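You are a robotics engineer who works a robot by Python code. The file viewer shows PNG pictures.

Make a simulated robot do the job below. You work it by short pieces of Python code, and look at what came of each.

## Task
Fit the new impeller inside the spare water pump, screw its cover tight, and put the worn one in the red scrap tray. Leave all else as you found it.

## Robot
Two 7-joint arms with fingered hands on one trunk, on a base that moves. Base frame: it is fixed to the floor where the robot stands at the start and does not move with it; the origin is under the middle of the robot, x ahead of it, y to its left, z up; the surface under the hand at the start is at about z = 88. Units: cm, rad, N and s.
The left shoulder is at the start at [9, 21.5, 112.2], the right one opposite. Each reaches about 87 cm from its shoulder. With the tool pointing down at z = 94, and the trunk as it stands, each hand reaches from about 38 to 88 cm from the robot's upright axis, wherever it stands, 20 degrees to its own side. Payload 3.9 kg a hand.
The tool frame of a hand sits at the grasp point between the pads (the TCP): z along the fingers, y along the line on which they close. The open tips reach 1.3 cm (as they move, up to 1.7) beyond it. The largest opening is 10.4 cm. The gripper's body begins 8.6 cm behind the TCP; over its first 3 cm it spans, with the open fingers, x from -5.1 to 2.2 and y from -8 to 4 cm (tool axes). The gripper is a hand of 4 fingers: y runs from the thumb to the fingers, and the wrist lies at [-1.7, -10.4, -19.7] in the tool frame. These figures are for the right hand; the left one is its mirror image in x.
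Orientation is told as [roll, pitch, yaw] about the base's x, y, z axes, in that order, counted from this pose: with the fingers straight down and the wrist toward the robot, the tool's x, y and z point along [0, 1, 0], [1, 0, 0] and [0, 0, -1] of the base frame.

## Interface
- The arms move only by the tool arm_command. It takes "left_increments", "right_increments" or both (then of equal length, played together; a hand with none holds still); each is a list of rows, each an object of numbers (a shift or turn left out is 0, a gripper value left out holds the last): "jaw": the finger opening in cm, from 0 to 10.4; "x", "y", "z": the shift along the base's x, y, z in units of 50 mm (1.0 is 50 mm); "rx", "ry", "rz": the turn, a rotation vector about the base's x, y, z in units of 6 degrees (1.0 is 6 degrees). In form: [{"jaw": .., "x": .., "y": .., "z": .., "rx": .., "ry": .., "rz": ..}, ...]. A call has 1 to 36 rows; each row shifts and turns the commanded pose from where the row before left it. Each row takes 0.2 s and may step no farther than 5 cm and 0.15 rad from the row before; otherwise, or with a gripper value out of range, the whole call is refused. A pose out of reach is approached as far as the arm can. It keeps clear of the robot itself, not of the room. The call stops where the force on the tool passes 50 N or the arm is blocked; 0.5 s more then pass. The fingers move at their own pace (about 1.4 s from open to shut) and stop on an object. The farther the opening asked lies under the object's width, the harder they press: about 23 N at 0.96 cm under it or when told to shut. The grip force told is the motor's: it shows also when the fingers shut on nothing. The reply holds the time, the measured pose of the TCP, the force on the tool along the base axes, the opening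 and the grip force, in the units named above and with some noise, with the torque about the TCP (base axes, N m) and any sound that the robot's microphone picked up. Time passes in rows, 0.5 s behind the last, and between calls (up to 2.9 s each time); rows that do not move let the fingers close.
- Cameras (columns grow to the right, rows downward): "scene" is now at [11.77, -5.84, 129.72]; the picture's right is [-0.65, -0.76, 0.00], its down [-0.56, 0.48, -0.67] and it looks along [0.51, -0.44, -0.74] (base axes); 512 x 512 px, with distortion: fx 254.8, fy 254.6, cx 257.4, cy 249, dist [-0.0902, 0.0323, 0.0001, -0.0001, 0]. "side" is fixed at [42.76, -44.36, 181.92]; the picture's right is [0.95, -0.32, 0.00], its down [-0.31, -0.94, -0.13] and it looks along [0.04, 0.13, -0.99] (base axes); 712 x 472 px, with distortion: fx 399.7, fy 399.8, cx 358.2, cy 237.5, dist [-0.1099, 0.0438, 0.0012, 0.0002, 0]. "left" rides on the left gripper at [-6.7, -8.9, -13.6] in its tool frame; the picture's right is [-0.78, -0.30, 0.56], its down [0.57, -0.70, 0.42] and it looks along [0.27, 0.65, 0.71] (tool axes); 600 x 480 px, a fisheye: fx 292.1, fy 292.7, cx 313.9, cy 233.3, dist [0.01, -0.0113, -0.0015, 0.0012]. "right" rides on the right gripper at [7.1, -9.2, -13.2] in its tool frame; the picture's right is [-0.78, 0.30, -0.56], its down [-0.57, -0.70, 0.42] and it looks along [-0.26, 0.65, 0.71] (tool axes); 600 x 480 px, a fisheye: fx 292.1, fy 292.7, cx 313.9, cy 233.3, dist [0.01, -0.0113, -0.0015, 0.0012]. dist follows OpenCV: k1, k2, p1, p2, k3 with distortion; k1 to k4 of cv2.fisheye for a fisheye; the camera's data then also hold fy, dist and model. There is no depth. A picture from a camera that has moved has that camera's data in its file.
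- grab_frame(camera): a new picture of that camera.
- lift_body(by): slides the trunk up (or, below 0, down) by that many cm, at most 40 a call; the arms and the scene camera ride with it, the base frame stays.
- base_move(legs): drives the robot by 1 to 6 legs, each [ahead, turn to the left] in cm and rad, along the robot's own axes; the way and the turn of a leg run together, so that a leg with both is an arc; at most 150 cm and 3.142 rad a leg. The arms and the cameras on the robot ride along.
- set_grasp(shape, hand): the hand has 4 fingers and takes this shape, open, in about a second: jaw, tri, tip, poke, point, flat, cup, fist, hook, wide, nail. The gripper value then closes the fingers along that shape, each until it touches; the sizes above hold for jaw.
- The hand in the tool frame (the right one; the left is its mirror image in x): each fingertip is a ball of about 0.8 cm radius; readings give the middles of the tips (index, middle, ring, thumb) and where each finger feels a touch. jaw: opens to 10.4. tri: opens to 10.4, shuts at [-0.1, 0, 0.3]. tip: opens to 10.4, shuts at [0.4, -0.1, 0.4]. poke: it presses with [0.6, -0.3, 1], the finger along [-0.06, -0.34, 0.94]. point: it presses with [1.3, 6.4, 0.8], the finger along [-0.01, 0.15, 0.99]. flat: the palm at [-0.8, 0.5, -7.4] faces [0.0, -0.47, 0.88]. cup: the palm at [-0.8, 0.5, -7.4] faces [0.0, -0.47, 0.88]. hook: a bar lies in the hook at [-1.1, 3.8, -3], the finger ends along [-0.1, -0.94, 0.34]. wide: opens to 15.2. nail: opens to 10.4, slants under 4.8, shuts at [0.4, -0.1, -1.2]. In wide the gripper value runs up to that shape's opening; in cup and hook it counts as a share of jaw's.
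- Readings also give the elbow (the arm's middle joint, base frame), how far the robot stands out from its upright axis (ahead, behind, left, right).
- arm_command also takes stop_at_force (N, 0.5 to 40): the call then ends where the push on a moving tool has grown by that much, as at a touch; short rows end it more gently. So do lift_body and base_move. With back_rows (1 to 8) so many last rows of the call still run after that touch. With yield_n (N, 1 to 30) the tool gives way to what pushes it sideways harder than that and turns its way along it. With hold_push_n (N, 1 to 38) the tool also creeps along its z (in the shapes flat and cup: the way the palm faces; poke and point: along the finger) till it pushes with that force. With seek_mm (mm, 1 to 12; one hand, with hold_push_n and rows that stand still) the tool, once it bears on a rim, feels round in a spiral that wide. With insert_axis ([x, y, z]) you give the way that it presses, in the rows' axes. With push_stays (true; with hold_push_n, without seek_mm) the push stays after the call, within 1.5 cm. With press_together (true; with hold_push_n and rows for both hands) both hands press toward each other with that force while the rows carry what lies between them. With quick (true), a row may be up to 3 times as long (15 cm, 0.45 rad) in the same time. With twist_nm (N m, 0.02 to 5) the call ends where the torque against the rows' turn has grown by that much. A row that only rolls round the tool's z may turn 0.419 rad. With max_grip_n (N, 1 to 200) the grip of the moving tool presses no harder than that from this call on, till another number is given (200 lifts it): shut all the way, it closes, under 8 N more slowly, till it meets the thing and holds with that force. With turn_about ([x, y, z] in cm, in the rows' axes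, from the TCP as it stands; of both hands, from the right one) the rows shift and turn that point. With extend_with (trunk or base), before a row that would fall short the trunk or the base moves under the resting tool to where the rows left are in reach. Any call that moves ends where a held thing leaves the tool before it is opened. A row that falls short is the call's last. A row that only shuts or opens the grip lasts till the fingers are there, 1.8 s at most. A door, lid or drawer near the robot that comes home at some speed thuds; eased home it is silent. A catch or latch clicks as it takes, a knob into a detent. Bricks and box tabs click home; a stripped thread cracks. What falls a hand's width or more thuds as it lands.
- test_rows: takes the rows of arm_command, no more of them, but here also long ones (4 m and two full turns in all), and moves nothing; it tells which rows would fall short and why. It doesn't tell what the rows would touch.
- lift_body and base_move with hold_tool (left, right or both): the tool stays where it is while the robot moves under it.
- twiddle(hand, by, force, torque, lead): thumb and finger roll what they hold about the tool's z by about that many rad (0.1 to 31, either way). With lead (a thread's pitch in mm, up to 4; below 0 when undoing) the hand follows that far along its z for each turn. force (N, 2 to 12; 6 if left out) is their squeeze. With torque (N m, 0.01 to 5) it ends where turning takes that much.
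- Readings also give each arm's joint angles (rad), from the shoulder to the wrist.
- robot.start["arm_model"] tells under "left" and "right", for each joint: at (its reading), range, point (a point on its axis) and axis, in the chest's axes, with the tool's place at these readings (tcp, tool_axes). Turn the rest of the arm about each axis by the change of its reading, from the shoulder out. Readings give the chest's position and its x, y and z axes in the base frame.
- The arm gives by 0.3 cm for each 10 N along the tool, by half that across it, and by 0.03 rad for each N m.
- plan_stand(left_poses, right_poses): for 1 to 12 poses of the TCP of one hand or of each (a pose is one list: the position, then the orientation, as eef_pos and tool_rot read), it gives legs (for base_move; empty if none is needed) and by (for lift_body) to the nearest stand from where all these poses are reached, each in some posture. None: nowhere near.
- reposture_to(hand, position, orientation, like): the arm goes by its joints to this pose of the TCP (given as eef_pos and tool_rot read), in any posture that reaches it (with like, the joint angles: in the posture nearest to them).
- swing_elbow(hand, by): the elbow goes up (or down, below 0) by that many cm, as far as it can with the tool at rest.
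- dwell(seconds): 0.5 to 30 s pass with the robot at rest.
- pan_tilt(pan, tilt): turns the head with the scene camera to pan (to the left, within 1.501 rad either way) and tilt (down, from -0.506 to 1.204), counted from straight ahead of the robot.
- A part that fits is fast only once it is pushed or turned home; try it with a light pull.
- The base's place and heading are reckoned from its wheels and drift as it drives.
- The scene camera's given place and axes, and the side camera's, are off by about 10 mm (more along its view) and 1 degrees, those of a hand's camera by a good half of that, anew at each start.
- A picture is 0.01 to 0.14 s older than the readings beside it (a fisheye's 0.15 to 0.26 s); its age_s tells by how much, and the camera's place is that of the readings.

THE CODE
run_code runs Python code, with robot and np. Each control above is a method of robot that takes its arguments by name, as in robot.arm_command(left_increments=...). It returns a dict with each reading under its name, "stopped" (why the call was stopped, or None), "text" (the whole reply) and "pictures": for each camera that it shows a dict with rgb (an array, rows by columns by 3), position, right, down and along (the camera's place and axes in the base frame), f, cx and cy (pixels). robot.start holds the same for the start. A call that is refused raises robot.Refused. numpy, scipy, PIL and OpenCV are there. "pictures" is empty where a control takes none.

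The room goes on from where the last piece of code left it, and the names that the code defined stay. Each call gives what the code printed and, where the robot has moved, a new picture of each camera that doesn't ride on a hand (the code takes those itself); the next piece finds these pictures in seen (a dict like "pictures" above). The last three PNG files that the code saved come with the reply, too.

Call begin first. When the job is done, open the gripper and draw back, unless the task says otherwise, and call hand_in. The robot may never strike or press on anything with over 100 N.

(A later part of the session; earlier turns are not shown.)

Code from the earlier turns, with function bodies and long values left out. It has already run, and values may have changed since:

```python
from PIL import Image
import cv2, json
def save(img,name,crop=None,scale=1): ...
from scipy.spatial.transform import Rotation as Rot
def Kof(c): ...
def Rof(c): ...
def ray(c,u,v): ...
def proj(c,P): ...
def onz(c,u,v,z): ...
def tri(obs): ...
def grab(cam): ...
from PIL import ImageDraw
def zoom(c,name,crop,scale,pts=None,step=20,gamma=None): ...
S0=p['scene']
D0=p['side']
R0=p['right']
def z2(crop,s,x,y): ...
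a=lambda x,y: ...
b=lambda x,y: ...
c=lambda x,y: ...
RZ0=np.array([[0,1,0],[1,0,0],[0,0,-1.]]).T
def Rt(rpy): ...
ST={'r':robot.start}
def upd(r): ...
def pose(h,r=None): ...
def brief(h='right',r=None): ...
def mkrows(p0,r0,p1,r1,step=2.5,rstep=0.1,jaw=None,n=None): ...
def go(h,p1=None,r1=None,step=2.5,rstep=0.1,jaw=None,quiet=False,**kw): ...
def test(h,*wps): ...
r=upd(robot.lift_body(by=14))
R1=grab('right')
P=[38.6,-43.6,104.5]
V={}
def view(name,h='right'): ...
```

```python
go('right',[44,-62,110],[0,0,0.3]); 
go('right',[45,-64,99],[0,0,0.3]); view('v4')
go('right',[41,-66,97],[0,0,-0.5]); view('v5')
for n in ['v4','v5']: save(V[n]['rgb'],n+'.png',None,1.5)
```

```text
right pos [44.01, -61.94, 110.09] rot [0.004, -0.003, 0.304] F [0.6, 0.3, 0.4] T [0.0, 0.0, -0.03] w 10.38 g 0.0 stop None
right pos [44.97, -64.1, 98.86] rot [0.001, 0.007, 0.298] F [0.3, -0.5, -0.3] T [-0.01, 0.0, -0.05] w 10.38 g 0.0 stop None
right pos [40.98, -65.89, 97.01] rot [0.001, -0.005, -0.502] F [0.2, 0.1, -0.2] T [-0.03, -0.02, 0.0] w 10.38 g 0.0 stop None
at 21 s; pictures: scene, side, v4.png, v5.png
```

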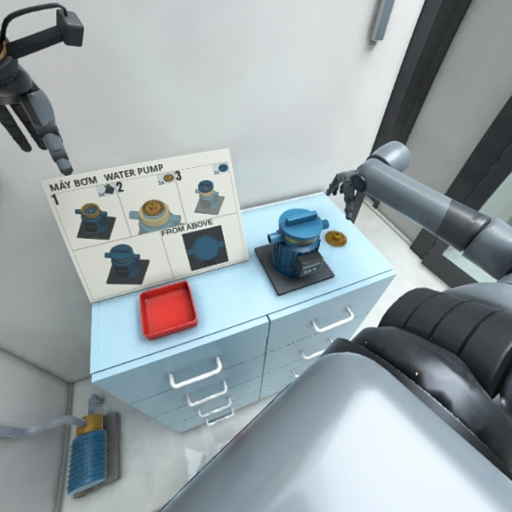

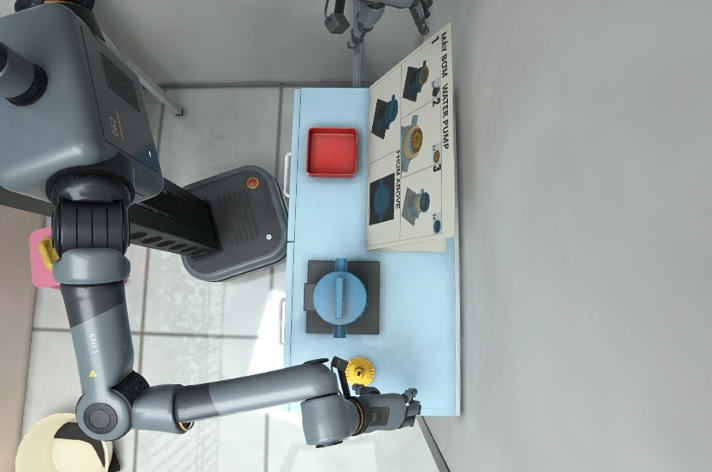

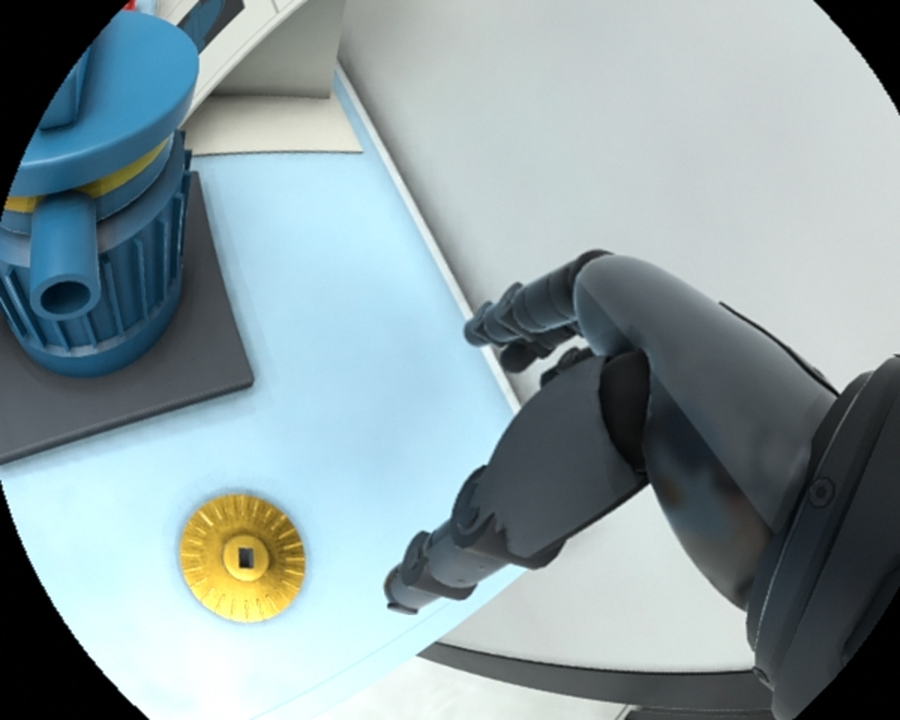

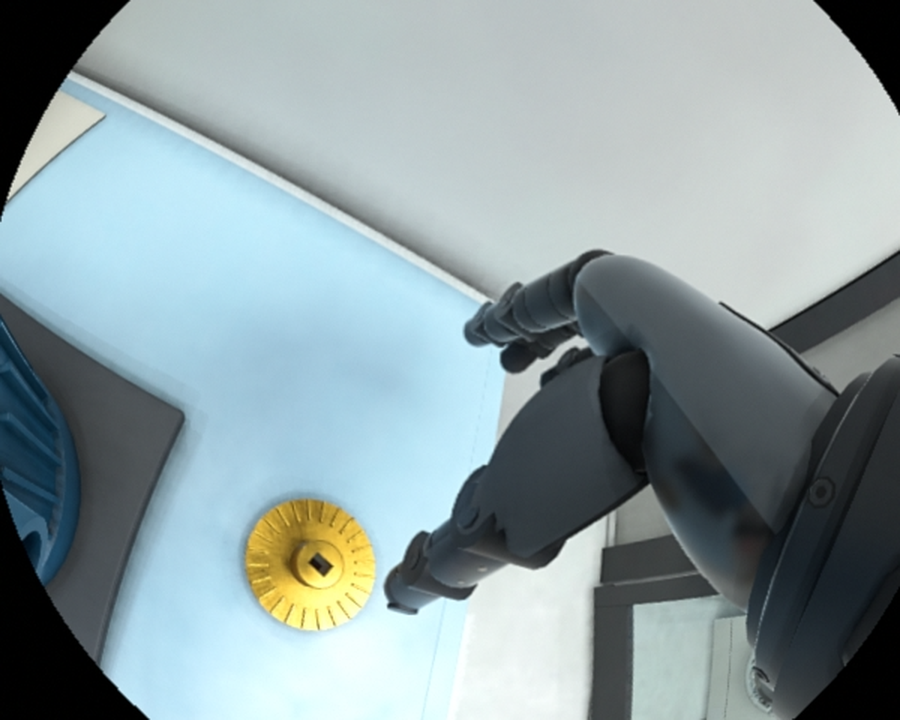

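```python
V['r0']=R0; R0['tcp']=pose('right',robot.start)
feat={ # rough pixels in the 1.5x pictures
'FL':{'r0':(150,426),'v0':(163,462),'v1':(176,540),'v2':(304,655),'v3':(229,384)},
'FR':{'r0':(283,595),'v0':(262,584),'v1':(353,637),'v3':(169,565)},
'BL':{'v0':(275,382),'v1':(273,385),'v2':(175,495),'v4':(197,172)},
'BR':{'r0':(413,466),'v0':(362,490),'v2':(326,398),'v3':(361,617),'v4':(253,381),'v5':(184,413)},
'H':{'v2':(416,387),'v3':(301,707),'v4':(246,558),'v5':(320,565)},
'ST':{'r0':(508,76),'v0':(420,191),'v1':(433,90)},
'SB':{'r0':(389,254),'v0':(350,311),'v1':(331,268),'v2':(72,351),'v4':(362,152),'v5':(106,117)},
}
def montage(items,name,half=10,s=9,cols=6):
    W=(2*half+1)*s; rows=(len(items)+cols-1)//cols
    M=Image.new('RGB',(cols*(W+4),rows*(W+4)))
    for i,(lab,c,u,v) in enumerate(items):
        A=np.array([[1/s,0,u-(W/2-.5)/s],[0,1/s,v-(W/2-.5)/s]])
        im=Image.fromarray(cv2.warpAffine(c['rgb'],A,(W,W),flags=cv2.INTER_CUBIC|cv2.WARP_INVERSE_MAP))
        d=ImageDraw.Draw(im); m=W/2-.5
        d.ellipse([m-1.5,m-1.5,m+1.5,m+1.5],fill=(255,0,0)); d.text((2,2),lab,fill=(255,0,255))
        M.paste(im,((i%cols)*(W+4),(i//cols)*(W+4)))
    M.save(name)
OBS={}
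for f,o in feat.items():
    for n,(x,y) in o.items():
        u,v=(x+.5)/1.5-.5,(y+.5)/1.5-.5
        if f!='H':
            g=cv2.cvtColor(V[n]['rgb'],cv2.COLOR_RGB2GRAY).astype(np.float32) if f[0]!='S' else (V[n]['rgb'][...,0].astype(np.float32)-V[n]['rgb'][...,2])
            q=cv2.cornerSubPix(g,np.array([[[u,v]]],np.float32),(4,4),(1,1),(3,40,0.01))[0,0]
            if np.hypot(q[0]-u,q[1]-v)<2.5: u,v=map(float,q)
        OBS[f,n]=(u,v)
montage([(f+' '+n,V[n],*uv) for (f,n),uv in OBS.items()],'a.png')
for f in feat: print(f,tri([(V[n],*OBS[f,n]) for n in feat[f]]))
```

```text
FL (array([ 32.94, -32.6 ,  85.33]), [0.34, 0.11, 0.11, 0.04, 0.31])
FR (array([ 26.99, -49.61,  85.54]), [0.24, 0.24, 0.14, 0.37])
BL (array([ 49.26, -38.45,  87.22]), [0.29, 0.12, 0.66, 0.55])
BR (array([ 43.55, -54.77,  87.15]), [0.07, 0.13, 0.71, 0.86, 0.51, 0.68])
H (array([ 36.32, -61.94,  87.71]), [0.66, 0.71, 0.5, 0.51])
ST (array([ 60.59, -39.95, 113.59]), [0.1, 0.29, 0.22])
SB (array([ 65.23, -41.32,  86.91]), [0.14, 0.32, 0.16, 0.56, 0.2, 0.26])
at 21 s; pictures: a.png
```

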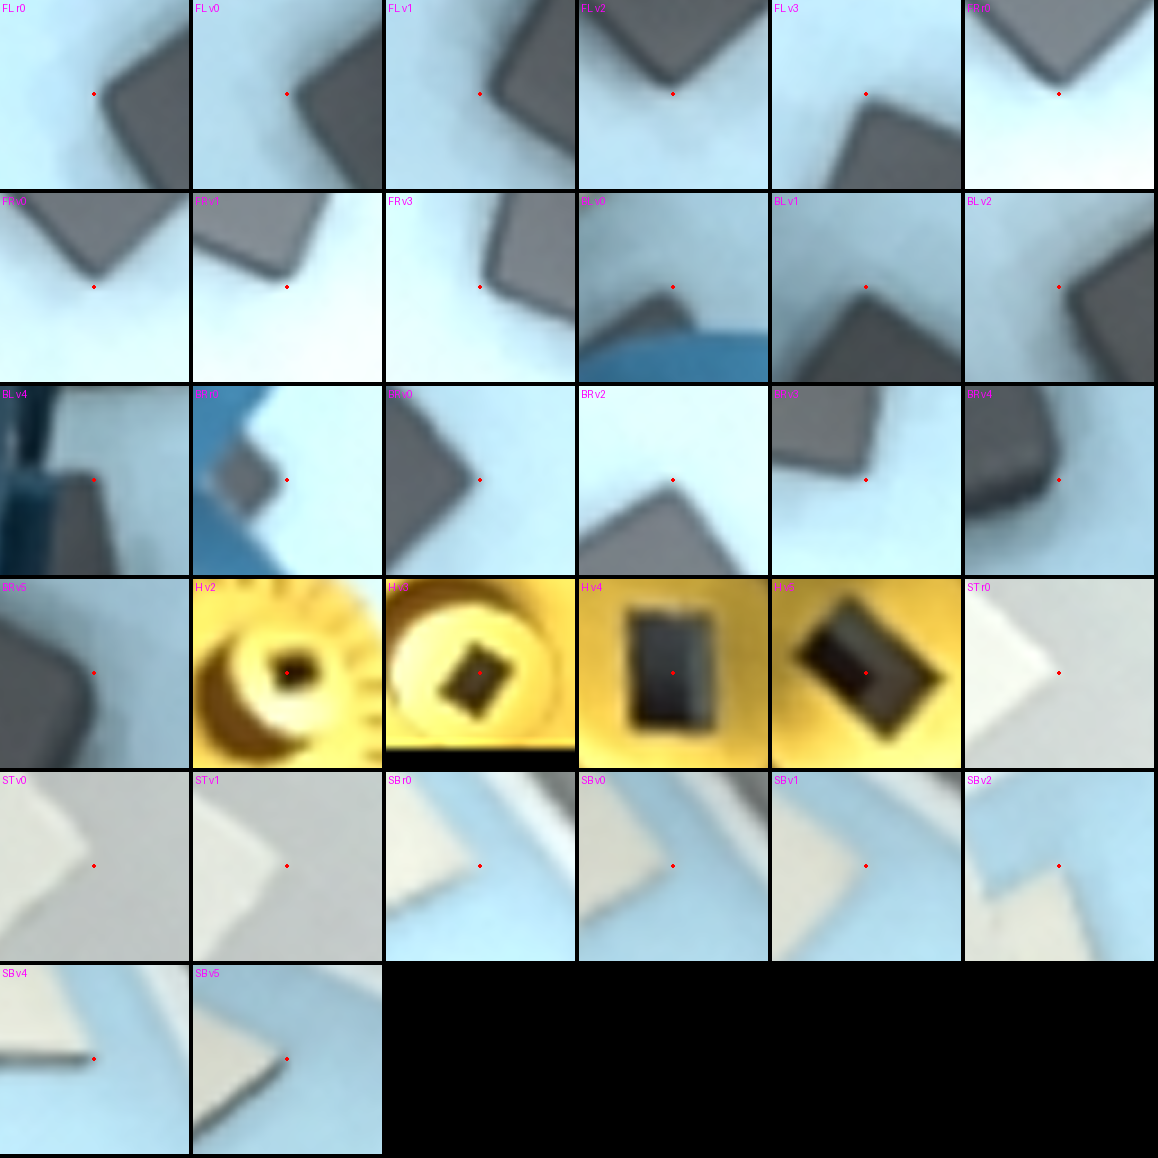

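```python
from scipy.optimize import least_squares
def corr(c,x):
    # x: position offset (camera axes, cm) and rotvec (camera axes)
    R=Rof(c); R2=R@Rot.from_rotvec(x[3:6]).as_matrix()
    d=dict(c); d['position']=np.array(c['position'])+R@x[:3]; d['right'],d['down'],d['along']=R2.T
    return d
def BA(OBS,pr=True):
    fs=sorted({f for f,n in OBS}); 
    P0=np.array([tri([(V[n],*uv) for (g,n),uv in OBS.items() if g==f])[0] for f in fs])
    def res(x):
        P=x[6:].reshape(-1,3); out=[]
        C={n:corr(V[n],x) for n in {n for f,n in OBS}}
        for (f,n),uv in OBS.items(): out+=list(proj(C[n],P[fs.index(f)])[0]-uv)
        return np.r_[out,x[:3]/0.5,x[3:6]/0.01]
    s=least_squares(res,np.r_[np.zeros(6),P0.ravel()],loss='soft_l1')
    if pr:
        print('off',s.x[:3],'rot deg',np.degrees(s.x[3:6]),'rms',np.sqrt(np.mean(s.fun[:-6]**2)))
        for f,P in zip(fs,s.x[6:].reshape(-1,3)): print(f,P)
        print({k:np.round(e,1).tolist() for k,e in zip(OBS,s.fun[:-6].reshape(-1,2))})
    return s.x[:6],dict(zip(fs,s.x[6:].reshape(-1,3)))
XC,PF=BA(OBS)
for n in V:
    p_,r_=V[n]['tcp']; print(n,Rt(r_).T@(V[n]['position']-p_), Rt(r_).T@V[n]['along'])
```

```text
off [ 0.79 -0.17  0.7 ] rot deg [-0.06 -0.21  0.27] rms 0.40920984195188886
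BL [ 49.34 -39.19  88.09]
BR [ 43.77 -55.06  88.05]
FL [ 33.39 -33.56  88.17]
FR [ 27.79 -49.48  88.02]
H [ 36.69 -61.87  89.14]
SB [ 65.27 -42.09  87.4 ]
ST [ 61.08 -40.7  113.68]
{('FL', 'r0'): [-0.2, 0.4], ('FL', 'v0'): [-0.3, 0.1], ('FL', 'v1'): [0.7, -0.3], ('FL', 'v2'): [-0.1, 0.1], ('FL', 'v3'): [0.1, -0.4], ('FR', 'r0'): [-0.1, 0.4], ('FR', 'v0'): [-0.2, 0.1], ('FR', 'v1'): [0.3, -0.7], ('FR', 'v3'): [-0.0, -0.2], ('BL', 'v0'): [-0.6, 0.2], ('BL', 'v1'): [0.1, -0.3], ('BL', 'v2'): [0.2, 0.1], ('BL', 'v4'): [0.4, 0.0], ('BR', 'r0'): [-0.1, 0.7], ('BR', 'v0'): [-0.2, 0.1], ('BR', 'v2'): [0.1, 0.2], ('BR', 'v3'): [0.4, -0.3], ('BR', 'v4'): [0.6, -0.6], ('BR', 'v5'): [0.2, 0.5], ('H', 'v2'): [0.5, 0.0], ('H', 'v3'): [-0.0, 0.4], ('H', 'v4'): [-0.2, 0.6], ('H', 'v5'): [-0.7, -0.9], ('ST', 'r0'): [-0.1, 0.7], ('ST', 'v0'): [-0.7, -1.2], ('ST', 'v1'): [0.6, 0.0], ('SB', 'r0'): [-0.2, 0.4], ('SB', 'v0'): [-0.0, 0.0], ('SB', 'v1'): [0.5, -0.5], ('SB', 'v2'): [-0.1, -0.4], ('SB', 'v4'): [-0.1, 0.3], ('SB', 'v5'): [-0.8, -0.0]}
v0 [  7.03  -9.19 -13.1 ] [-0.26  0.65  0.71]
v1 [  7.08  -9.22 -13.16] [-0.27  0.65  0.71]
v2 [  7.09  -9.1  -13.22] [-0.26  0.65  0.71]
v3 [  7.11  -9.23 -13.26] [-0.27  0.65  0.72]
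v4 [  7.2   -9.16 -13.2 ] [-0.26  0.65  0.71]
v5 [  7.09  -9.13 -13.44] [-0.27  0.65  0.71]
r0 [  7.15  -9.19 -13.29] [-0.26  0.65  0.71]
at 21 s; pictures: none, as the robot has not moved
```

```python
def C(n): return corr(V[n],XC)
def circ(cx,cy,z,r,n=60):
    a=np.linspace(0,2*np.pi,n,endpoint=False); return np.stack([cx+r*np.cos(a),cy+r*np.sin(a),np.full(n,z)],1)
def rect(cx,cy,z,lx,ly,th,n=8):
    cs=np.array([[-1,-1],[1,-1],[1,1],[-1,1],[-1,-1]])*[lx/2,ly/2]
    q=np.vstack([np.linspace(cs[i],cs[i+1],n,endpoint=False) for i in range(4)])
    R=np.array([[np.cos(th),-np.sin(th)],[np.sin(th),np.cos(th)]]); q=q@R.T+[cx,cy]
    return np.c_[q,np.full(len(q),z)]
def ov(c,center,half_cm,pts=None,size=560,gamma=None):
    uv=proj(c,center)[0]; dist=np.linalg.norm(np.array(center)-c['position']); h=half_cm/dist*c['f']*1.1
    s=size/(2*h); A=np.array([[1/s,0,uv[0]-h],[0,1/s,uv[1]-h]])
    a=c['rgb'] if not gamma else (255*(c['rgb']/255.)**gamma).astype(np.uint8)
    im=Image.fromarray(cv2.warpAffine(a,A,(size,size),flags=cv2.INTER_CUBIC|cv2.WARP_INVERSE_MAP))
    if pts is not None:
        d=ImageDraw.Draw(im)
        for u,v in proj(c,pts):
            x=(u-uv[0]+h)*s;y=(v-uv[1]+h)*s; d.ellipse([x-1,y-1,x+1,y+1],fill=(255,0,0))
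    return im
def sheet(ims,name,cols=2):
    w,h=ims[0].size; M=Image.new('RGB',(cols*w,((len(ims)+cols-1)//cols)*h))
    for i,im in enumerate(ims): M.paste(im,((i%cols)*w,(i//cols)*h))
    M.save(name)
from scipy.ndimage import map_coordinates,gaussian_filter
def edgefit(model,x0,cams,iters=4,w0=4,minc=4,pr=True,prior=None):
    # model(x,i)-> (N,3) points and (N,3) tangents for camera i
    x=np.array(x0,float); G=[gaussian_filter(c['rgb'].astype(float),(0.6,0.6,0)) for c in cams]
    for it in range(iters):
        w=max(1.5,w0*0.65**it); T=[]
        for i,c in enumerate(cams):
            P,Tn=model(x,i); uv=proj(c,P); t=proj(c,P+0.01*Tn)-uv; t/=np.linalg.norm(t,axis=1)[:,None]; nn=np.c_[-t[:,1],t[:,0]]
            s=np.arange(-w-.5,w+.51,0.25); q=uv[:,None]+s[None,:,None]*nn[:,None]
            I=np.stack([map_coordinates(G[i][...,k],[q[...,1],q[...,0]],order=3,mode='nearest') for k in range(3)],-1)
            g=np.linalg.norm(I[:,4:]-I[:,:-4],axis=2); j=g.argmax(1); ok=(g.max(1)>minc)&(j>0)&(j<g.shape[1]-1)
            T.append((uv+s[2:-2][j][:,None]*nn,nn,ok))
        def res(x):
            r=np.concatenate([(((proj(c,model(x,i)[0])-T[i][0])*T[i][1]).sum(1))[T[i][2]] for i,c in enumerate(cams)])
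            return r if prior is None else np.r_[r,prior(x)]
        s_=least_squares(res,x,loss='cauchy',f_scale=0.5); x=s_.x
    if pr: print('fit',np.round(x,3).tolist(),'med',np.median(abs(s_.fun)).round(2),'n',len(s_.fun))
    return x
def circT(cx,cy,z,r,n=60):
    P=circ(cx,cy,z,r,n); return P,np.c_[-(P[:,1]-cy),P[:,0]-cx,np.zeros(n)]/r
cams=[C(n) for n in ['r0','v0','v1','v2','v3']]
xc=edgefit(lambda x,i:circT(*x),[38.57,-44.32,103.2,5.25],cams,w0=6,iters=5)
pts=np.vstack([circ(*xc),rect(xc[0],xc[1],xc[2]+1.7,1.5,8,-0.338)])
sheet([ov(C(n),xc[:3],8,pts) for n in ['r0','v1','v2','v3']],'a.png')
zoom(V['v4'],'b.png',(0,0,180,260),4)
```

```text
fit [38.568, -44.295, 102.754, 5.219] med 0.38 n 258
at 21 s; pictures: a.png, b.png
```

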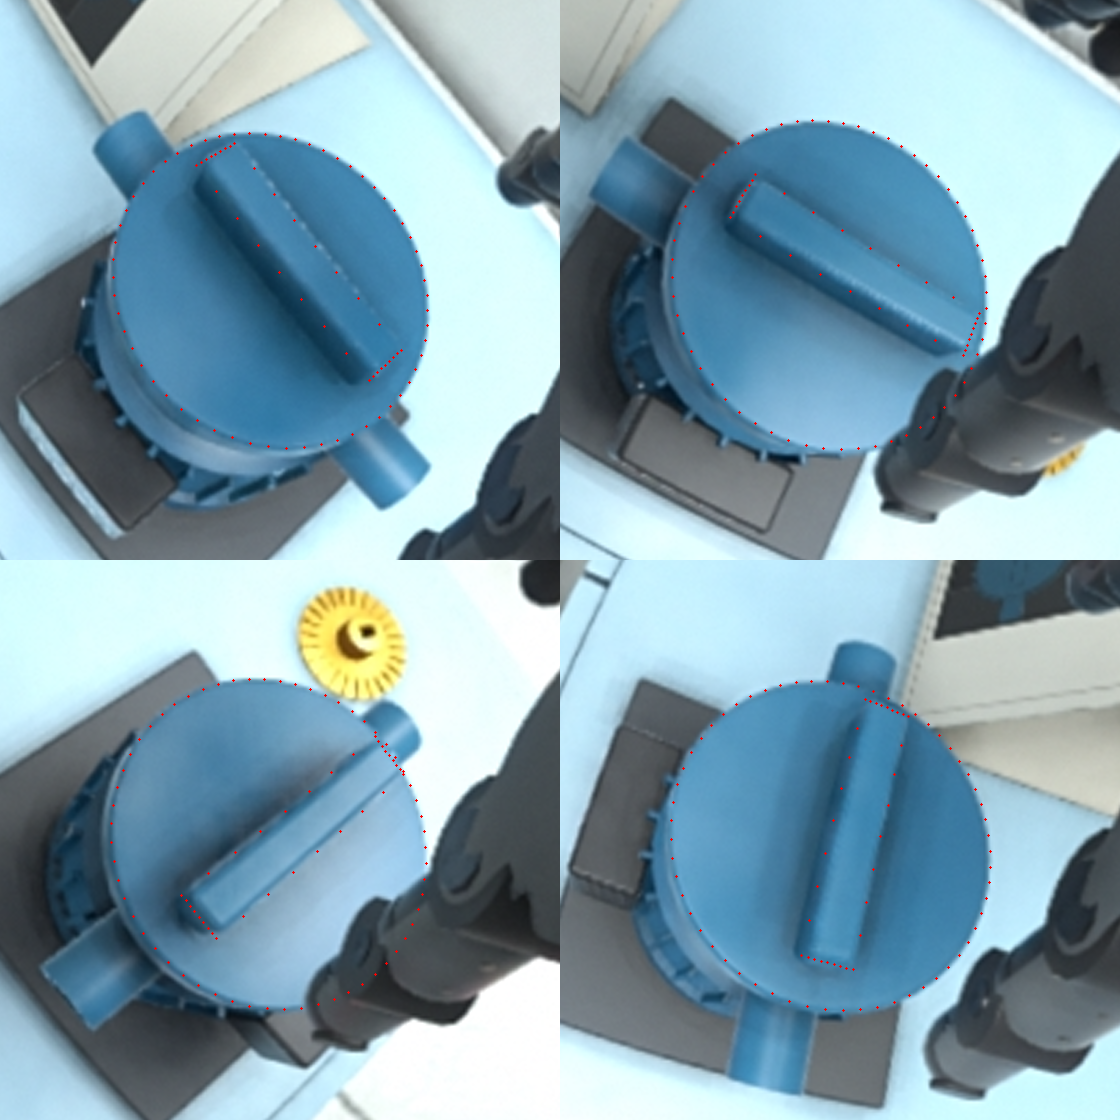

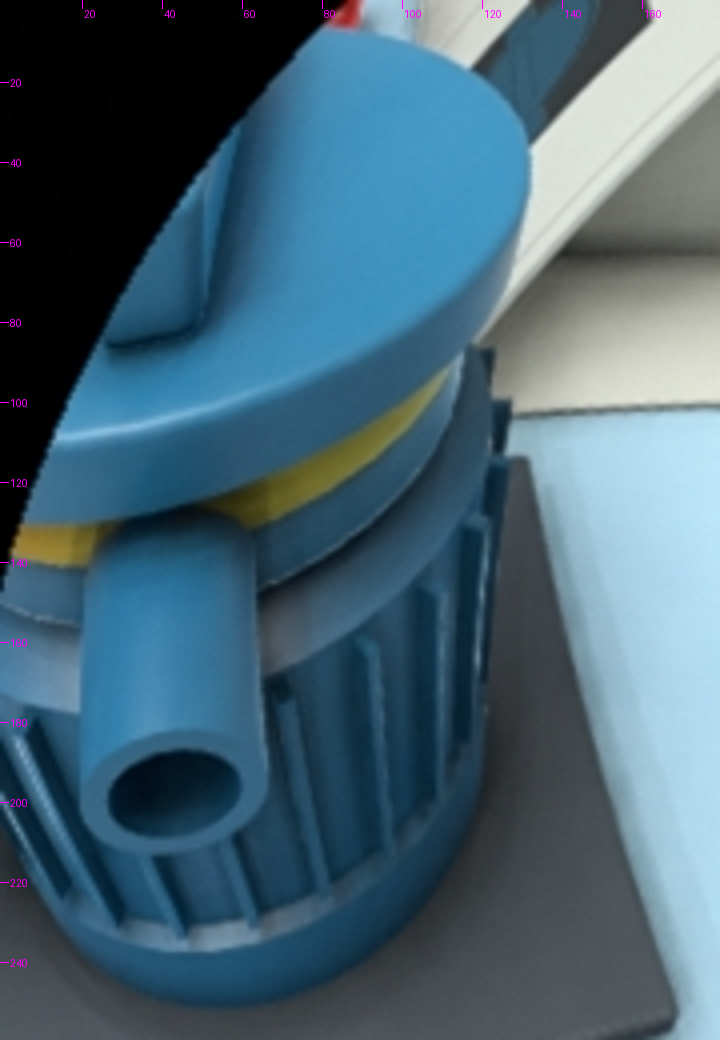

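```python
AX=np.array([38.57,-44.30]); TH=-0.338
# spout size
c4=C('v4'); tdir=np.array([-np.sin(TH),np.cos(TH),0])
for u,v in [(43,197.5),(43,183.5),(43,212),(20,200),(66,195)]:
    o,d=ray(c4,u,v)
    for L in (8.0,):
        s=(-L-(o-np.r_[AX,0])@tdir)/(d@tdir); print((u,v),o+s*d)
print('spout end on v3/v1',tri([(C('v3'),297/1.5,608/1.5),(c4,43,183.5)]))
go('right',[42,-64,111],[0,0,-0.338],quiet=True)
go('right',[*AX,110],[0,0,TH],jaw=4.5)
go('right',[*AX,106],[0,0,TH])
print(ST['r']['right_fingertips'])
r=go('right',[*AX,103.0],[0,0,TH],step=0.15,stop_at_force=3); print(r['text'])
```

```text
(43, 197.5) [ 35.97 -51.87  99.82]
(43, 183.5) [ 36.17 -51.94 100.85]
(43, 212) [ 35.72 -51.78  98.61]
(20, 200) [ 34.87 -51.48 100.1 ]
(66, 195) [ 37.08 -52.26  99.57]
spout end on v3/v1 (array([ 36.01, -51.79, 100.6 ]), [0.19, 0.19])
right pos [38.52, -44.31, 110.01] rot [-0.005, 0.001, -0.339] F [-0.2, 0.2, 0.2] T [-0.04, 0.0, 0.02] w 4.5 g 0.1 stop None
right pos [38.71, -44.35, 105.94] rot [0.007, -0.001, -0.337] F [-1.1, 0.1, 0.0] T [-0.01, 0.05, 0.01] w 4.5 g 0.0 stop None
[[1.08, 3.04, 0.43], [-1.13, 3.04, 0.4], [-3.18, 3.09, -0.02], [0.02, -3.08, 0.35]]
right pos [38.66, -44.3, 104.98] rot [0.005, -0.003, -0.337] F [-0.2, -0.7, 0.8] T [-0.02, -0.05, 0.03] w 4.5 g 0.1 stop stopped in row 10 (right hand): the force on the tool changed by as much as was asked; the commanded pose now lies on the row's line, as far along as the tool got
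time_s: 27.5
left_eef_pos: [60.25, -6.31, 124.76]
left_tool_rot: [0.0, 0.0, 0.0]
left_ft_force: [-0.7, 0.2, -0.2]
left_wrist_torque: [-0.03, -0.01, 0.0]
left_width: 10.38
left_grip_force: 0.1
left_shape: jaw
left_fingertips: [[-1.23, 5.85, 0.23], [1.11, 6.02, 0.34], [3.55, 6.1, -0.05], [0.01, -5.97, 0.09]]
left_joint angles: [1.857, 0.641, -1.171, 1.243, -1.834, 1.518, -2.149]
left_elbow: [35.71, 25.68, 136.98]
right_eef_pos: [38.66, -44.3, 104.98]
right_tool_rot: [0.005, -0.003, -0.337]
right_ft_force: [-0.2, -0.7, 0.8]
right_wrist_torque: [-0.02, -0.05, 0.03]
right_width: 4.5
right_grip_force: 0.1
right_shape: jaw
right_fingertips: [[1.08, 3.04, 0.43], [-1.13, 3.04, 0.4], [-3.18, 3.09, -0.02], [0.03, -3.05, 0.24]]
right_touch: [-, [-1.35, 2.84, 1.37], -, -]
right_joint angles: [-0.824, 1.148, 0.733, 2.505, 0.946, -1.227, 0.799]
right_elbow: [-5.93, -48.13, 118.14]
right joints allow a turn about the tool's z of: [0.175, -3.84]
trunk travel left (down, up): [-69.0, 25.0]
robot x, y, heading: [0.03, -0.2, -0.001]
stands out: [68.0, 23.5, 32.6, 55.2]
chest position: [-0.04, -0.01, 123.72]
chest axes: [[1.0, 0.0, -0.0001], [0.0, 1.0, 0.0001], [0.0001, -0.0001, 1.0]]
head pan, tilt: [-0.71, 0.834]
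stopped in row 10 (right hand): the force on the tool changed by as much as was asked; the commanded pose now lies on the row's line, as far along as the tool got
at 28 s; pictures: scene, side
```

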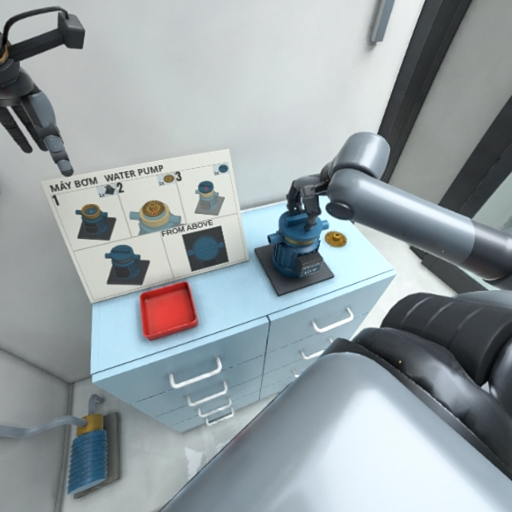

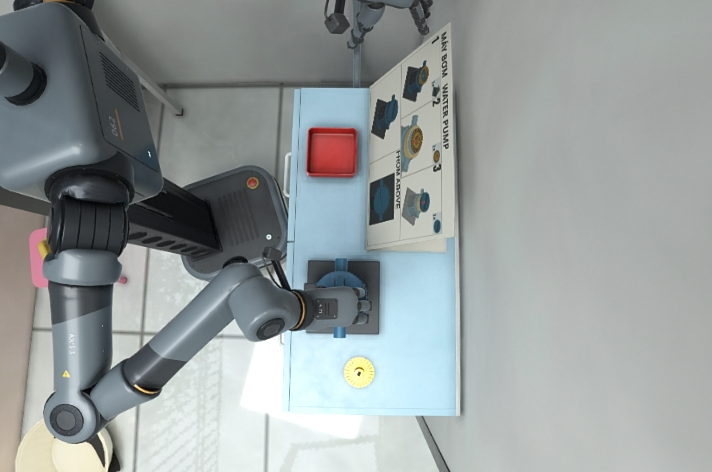

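```python
view('t0')
def tipsW(h='right',r=None):
    r=r or ST['r']; p_,r_=pose(h,r); return p_+np.array(r[h+'_fingertips'])@Rt(r_).T
tw=tipsW(); print(tw)
ctool=Rt(V['t0']['tcp'][1]).T@Rof(V['t0'])  # camera axes in tool frame
XC2=XC.copy(); XC2[:3]+=ctool.T@np.array([0,0,-0.85]); print(XC2)
sheet([ov(corr(V['t0'],XC),[*AX,104],8,tw),ov(corr(V['t0'],XC2),[*AX,104],8,tw)],'a.png')
go('right',[*AX,112],[0,0,TH],jaw=10.4)
go('right',[40,-47,114],[0.35,0.45,TH]); view('v6')
go('right',[42,-47,114],[-0.35,-0.3,TH]); view('v7')
go('right',[*AX,113],[0,0,TH])
for n in ['v6','v7']: save(V[n]['rgb'],n+'.png',None,1.5)
```

```text
[[ 41.89 -44.28 104.56]
 [ 41.16 -46.37 104.58]
 [ 40.52 -48.32 104.99]
 [ 35.79 -43.26 104.73]]
[ 1.27 -0.53  0.09 -0.   -0.    0.  ]
right pos [38.69, -44.12, 112.03] rot [-0.001, 0.001, -0.338] F [-0.4, 0.4, -0.1] T [0.02, -0.02, -0.02] w 9.57 g 0.1 stop None
right pos [39.86, -47.19, 113.98] rot [0.351, 0.461, -0.337] F [0.3, -1.0, 0.5] T [0.03, 0.02, 0.01] w 9.56 g 0.1 stop None
right pos [42.09, -46.83, 114.02] rot [-0.351, -0.304, -0.338] F [0.2, 0.4, 0.3] T [0.04, -0.02, 0.03] w 9.56 g 0.0 stop None
right pos [38.61, -44.5, 112.98] rot [-0.003, -0.001, -0.338] F [1.1, 1.4, -0.9] T [0.0, 0.02, 0.02] w 9.56 g 0.1 stop None
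at 39 s; pictures: scene, side, a.png, v6.png, v7.png
```

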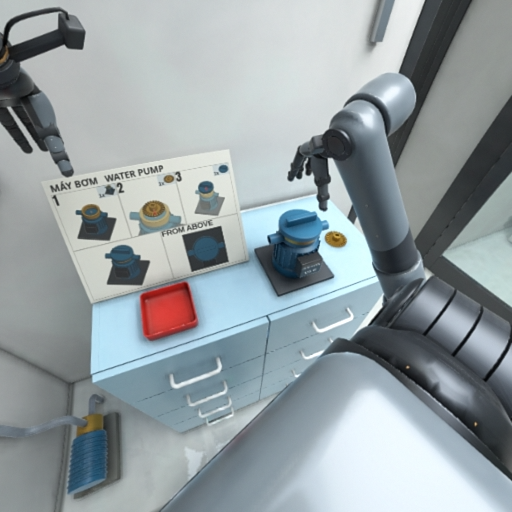

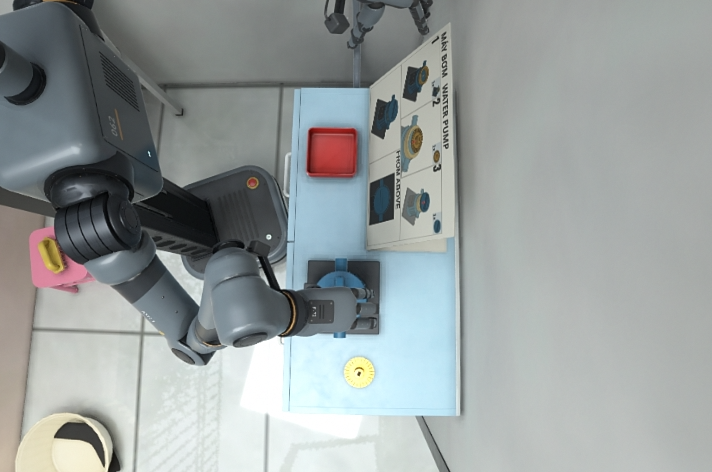

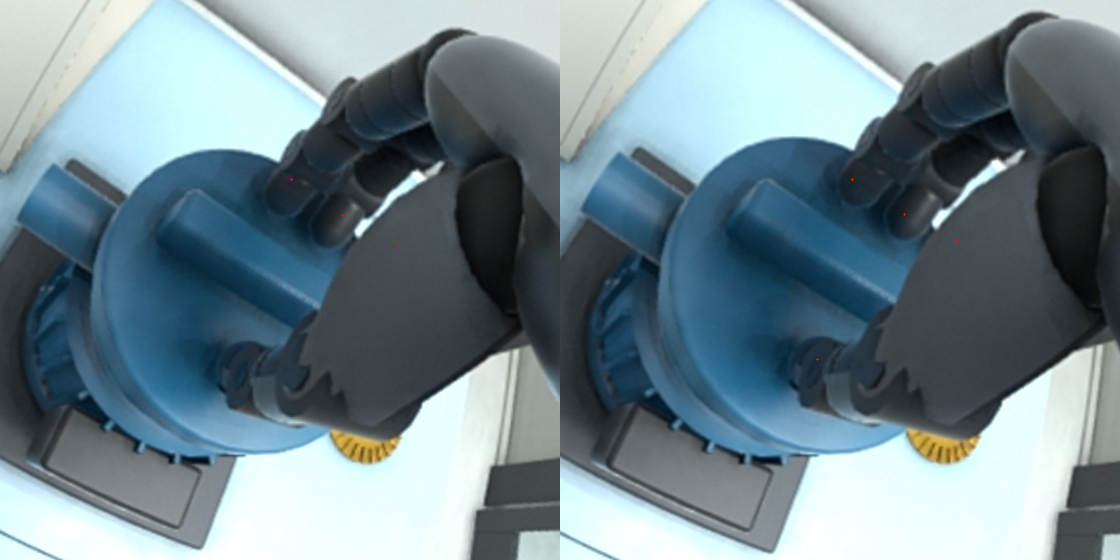

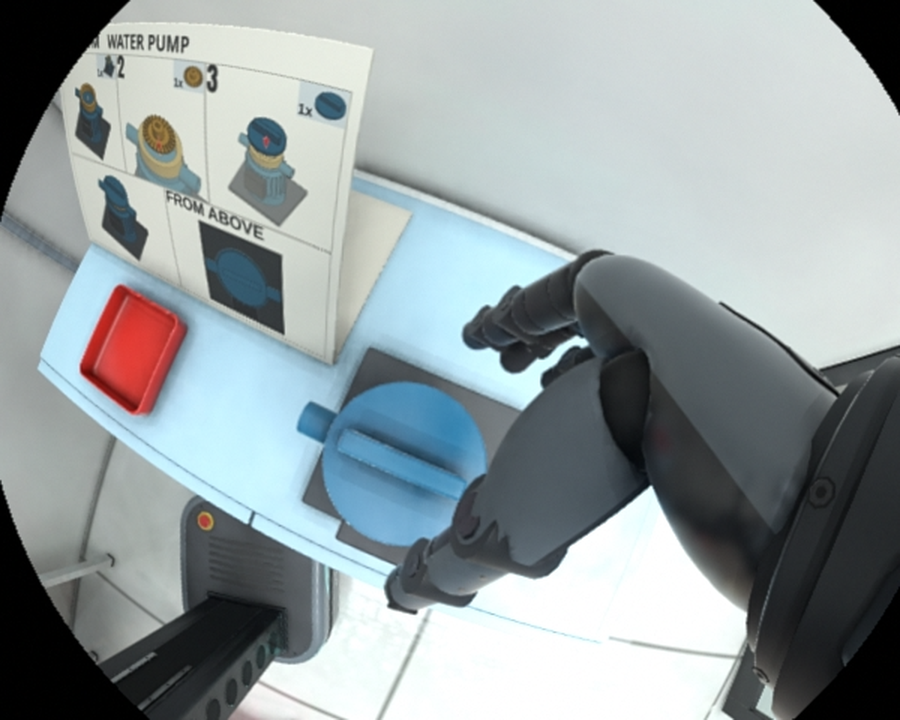

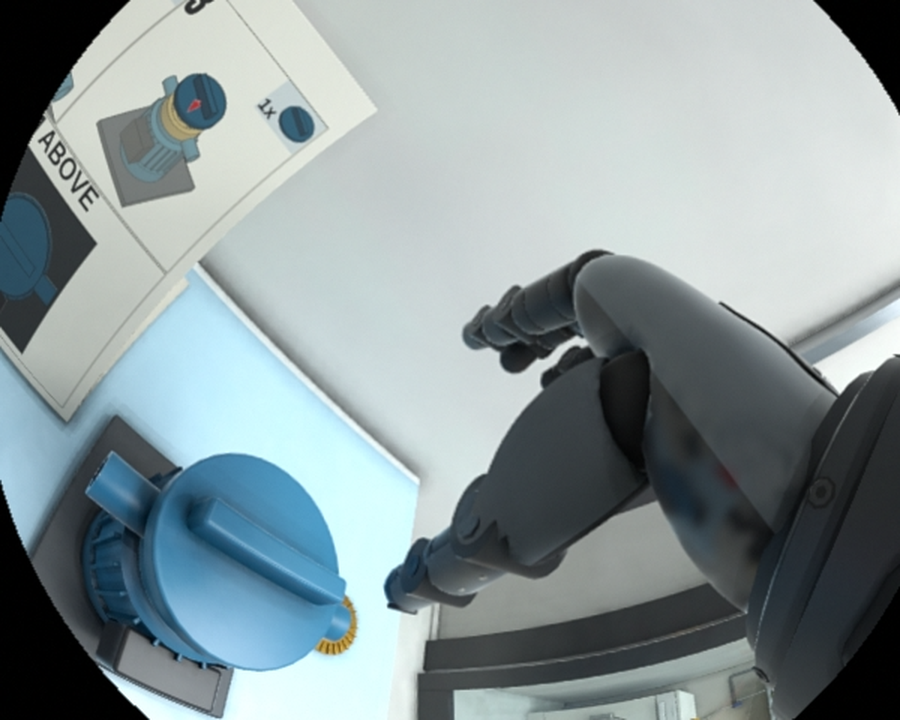

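```python
new={('BL','v6'):(370,347),('FL','v6'):(303,499),('ST','v6'):(374,48),('SB','v6'):(413,213),('BL','v7'):(114,415),('ST','v7'):(377,109),('SB','v7'):(189,281)}
for (f,n),(x,y) in new.items():
    u,v=(x+.5)/1.5-.5,(y+.5)/1.5-.5
    g=cv2.cvtColor(V[n]['rgb'],cv2.COLOR_RGB2GRAY).astype(np.float32) if f!='SB' else (V[n]['rgb'][...,0].astype(np.float32)-V[n]['rgb'][...,2])
    q=cv2.cornerSubPix(g,np.array([[[u,v]]],np.float32),(4,4),(1,1),(3,40,0.01))[0,0]
    if np.hypot(q[0]-u,q[1]-v)<2.5: u,v=map(float,q)
    OBS[f,n]=(u,v)
montage([(f+' '+n,V[n],*OBS[f,n]) for (f,n) in new],'a.png')
XC,PF=BA(OBS)
xc=edgefit(lambda x,i:circT(*x),[38.57,-44.32,103.3,5.22],[C(n) for n in ['r0','v0','v1','v2','v3','v6','v7','t0']],w0=4,iters=5)
r=upd(robot.set_grasp(shape='wide',hand='right')); print(r['right_width'],r['right_fingertips'])
def jaw(h,w,n=3,**kw):
    r=upd(robot.arm_command(**{h+'_increments':[{'jaw':w}]*n},**kw)); brief(h); print('  tips',r[h+'_fingertips'],'touch',r.get(h+'_touch')); return r
jaw('right',12.5); jaw('right',10.4); jaw('right',12.5)
```

```text
off [ 1.23 -0.49  0.12] rot deg [-0.03 -0.23  0.25] rms 0.42420962464741463
BL [ 49.36 -39.2   88.9 ]
BR [ 43.76 -55.05  88.82]
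FL [ 33.39 -33.53  88.89]
FR [ 27.78 -49.49  88.77]
H [ 36.69 -61.87  89.91]
SB [ 65.26 -42.06  88.18]
ST [ 61.04 -40.65 114.5 ]
{('FL', 'r0'): [-0.1, 0.3], ('FL', 'v0'): [-0.3, -0.0], ('FL', 'v1'): [0.6, -0.4], ('FL', 'v2'): [-0.4, 0.1], ('FL', 'v3'): [0.2, -0.4], ('FR', 'r0'): [-0.0, 0.4], ('FR', 'v0'): [-0.2, 0.1], ('FR', 'v1'): [0.2, -0.7], ('FR', 'v3'): [-0.0, -0.2], ('BL', 'v0'): [-0.4, 0.1], ('BL', 'v1'): [0.3, -0.5], ('BL', 'v2'): [0.2, -0.1], ('BL', 'v4'): [0.8, -0.2], ('BR', 'r0'): [-0.2, 0.7], ('BR', 'v0'): [-0.2, 0.1], ('BR', 'v2'): [0.1, 0.3], ('BR', 'v3'): [0.3, -0.4], ('BR', 'v4'): [0.7, -0.7], ('BR', 'v5'): [0.3, 0.4], ('H', 'v2'): [0.6, 0.1], ('H', 'v3'): [-0.1, 0.4], ('H', 'v4'): [-0.2, 0.6], ('H', 'v5'): [-0.6, -1.0], ('ST', 'r0'): [-0.2, 0.3], ('ST', 'v0'): [-0.8, -1.4], ('ST', 'v1'): [0.4, -0.3], ('SB', 'r0'): [-0.2, 0.4], ('SB', 'v0'): [-0.1, 0.0], ('SB', 'v1'): [0.4, -0.5], ('SB', 'v2'): [-0.0, -0.3], ('SB', 'v4'): [-0.1, 0.3], ('SB', 'v5'): [-0.7, -0.1], ('BL', 'v6'): [-0.2, 0.1], ('FL', 'v6'): [0.3, 0.7], ('ST', 'v6'): [0.1, -0.1], ('SB', 'v6'): [-0.1, -0.3], ('BL', 'v7'): [-0.6, 0.8], ('ST', 'v7'): [-0.0, 0.6], ('SB', 'v7'): [-0.1, 0.2]}
fit [38.579, -44.276, 103.508, 5.237] med 0.5 n 380
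14.97 [[1.49, 8.2, -1.26], [-1.1, 8.3, -1.22], [-3.65, 7.89, -1.3], [-0.07, -8.34, -1.5]]
right pos [38.6, -44.5, 112.97] rot [-0.003, -0.001, -0.338] F [0.0, 0.3, 0.2] T [0.03, 0.02, 0.02] w 12.53 g 0.0 stop None
  tips [[1.37, 6.83, -0.3], [-1.06, 6.95, -0.18], [-3.61, 7.01, -0.67], [0.01, -6.98, -0.44]] touch None
right pos [38.61, -44.5, 112.97] rot [-0.003, -0.001, -0.338] F [-0.6, 0.1, -0.4] T [0.0, -0.03, 0.02] w 10.45 g 0.1 stop None
  tips [[1.13, 5.85, 0.3], [-1.01, 6.0, 0.44], [-3.51, 6.04, 0.13], [-0.07, -6.14, 0.12]] touch None
right pos [38.61, -44.5, 112.97] rot [-0.003, -0.001, -0.338] F [-0.1, 0.3, 0.4] T [0.02, -0.04, 0.0] w 11.92 g 0.0 stop None
  tips [[1.26, 6.56, -0.08], [-1.22, 7.01, -0.17], [-3.63, 7.01, -0.55], [-0.05, -6.93, -0.39]] touch None
at 47 s; pictures: scene, side, a.png
```

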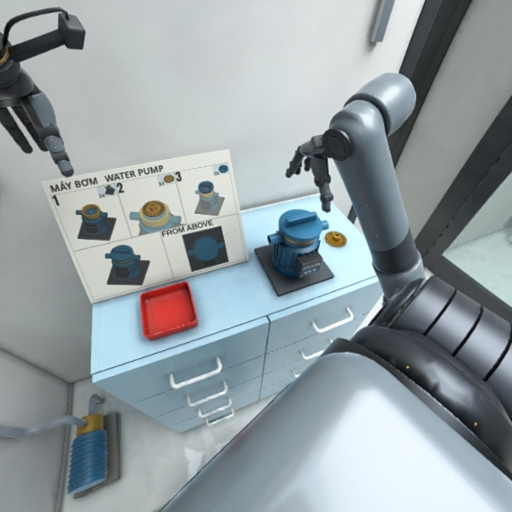

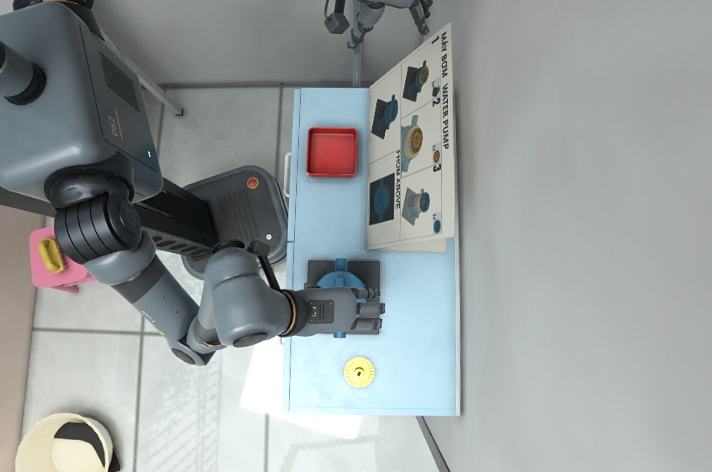

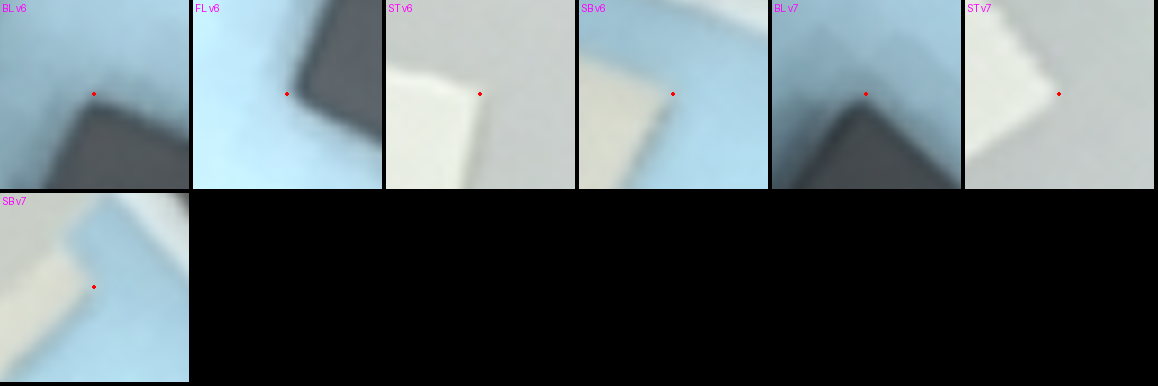

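```python
AX=np.array([38.58,-44.29])
r=upd(robot.lift_body(by=8,hold_tool='right')); brief('right'); print(r['right_joint angles'],r['right_elbow'])
def goc(h,p1,r1,tol=0.08,rtol=0.006,**kw):
    r=go(h,p1,r1,quiet=True,**kw)
    for _ in range(2):
        if r['stopped']: break
        p_,r_=pose(h)
        if np.linalg.norm(p_-p1)<tol and np.linalg.norm(r_-r1)<rtol: break
        r=go(h,p1,r1,quiet=True)
    brief(h); return r
jaw('right',13.5,n=5)
goc('right',[*AX,108],[0,0,0.0])
test('right',([*AX,103.15],[0,0,0]),([*AX,103.15],[0,0,1.5]),([*AX,103.15],[0,0,3.0]))
r=go('right',[*AX,103.15],[0,0,0.0],step=0.5,stop_at_force=4)
print(r['right_joint angles'],r['right_fingertips'])
c_=view('t1'); save(c_['rgb'],'r.png',None,1.5)
```

```text
right pos [38.65, -44.54, 112.93] rot [-0.003, -0.001, -0.338] F [-0.2, -0.9, -0.3] T [0.02, -0.02, 0.01] w 11.92 g 0.1 stop None
[-0.223, 0.585, 0.532, 2.499, 0.623, -1.775, 0.386] [3.19, -39.49, 108.74]
right pos [38.57, -44.48, 112.94] rot [-0.003, -0.001, -0.338] F [0.0, 0.2, 0.7] T [0.03, 0.0, 0.02] w 13.49 g 0.1 stop None
  tips [[1.41, 7.36, -0.72], [-1.17, 7.55, -0.61], [-3.57, 7.47, -1.02], [-0.05, -7.35, -0.42]] touch None
right pos [38.58, -44.04, 108.05] rot [0.001, 0.002, -0.003] F [1.1, -0.1, -0.2] T [0.01, -0.04, -0.01] w 13.49 g 0.0 stop None
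every row is in reach
right fingertips at the last pose, as now bent (base frame): [[31.1, -44.7, 103.8], [31.4, -42.2, 103.7], [31.7, -39.7, 104.1], [46.0, -45.3, 103.6]]
right pos [38.56, -44.27, 103.09] rot [0.001, 0.001, 0.005] F [0.0, -0.4, 0.4] T [0.0, 0.0, -0.01] w 13.49 g 0.1 stop None
[-0.377, 0.463, 0.482, 2.368, 0.737, -1.47, -0.056] [[1.41, 7.36, -0.72], [-1.17, 7.55, -0.61], [-3.57, 7.47, -1.02], [0.01, -7.51, -0.46]]
at 55 s; pictures: scene, side, r.png
```

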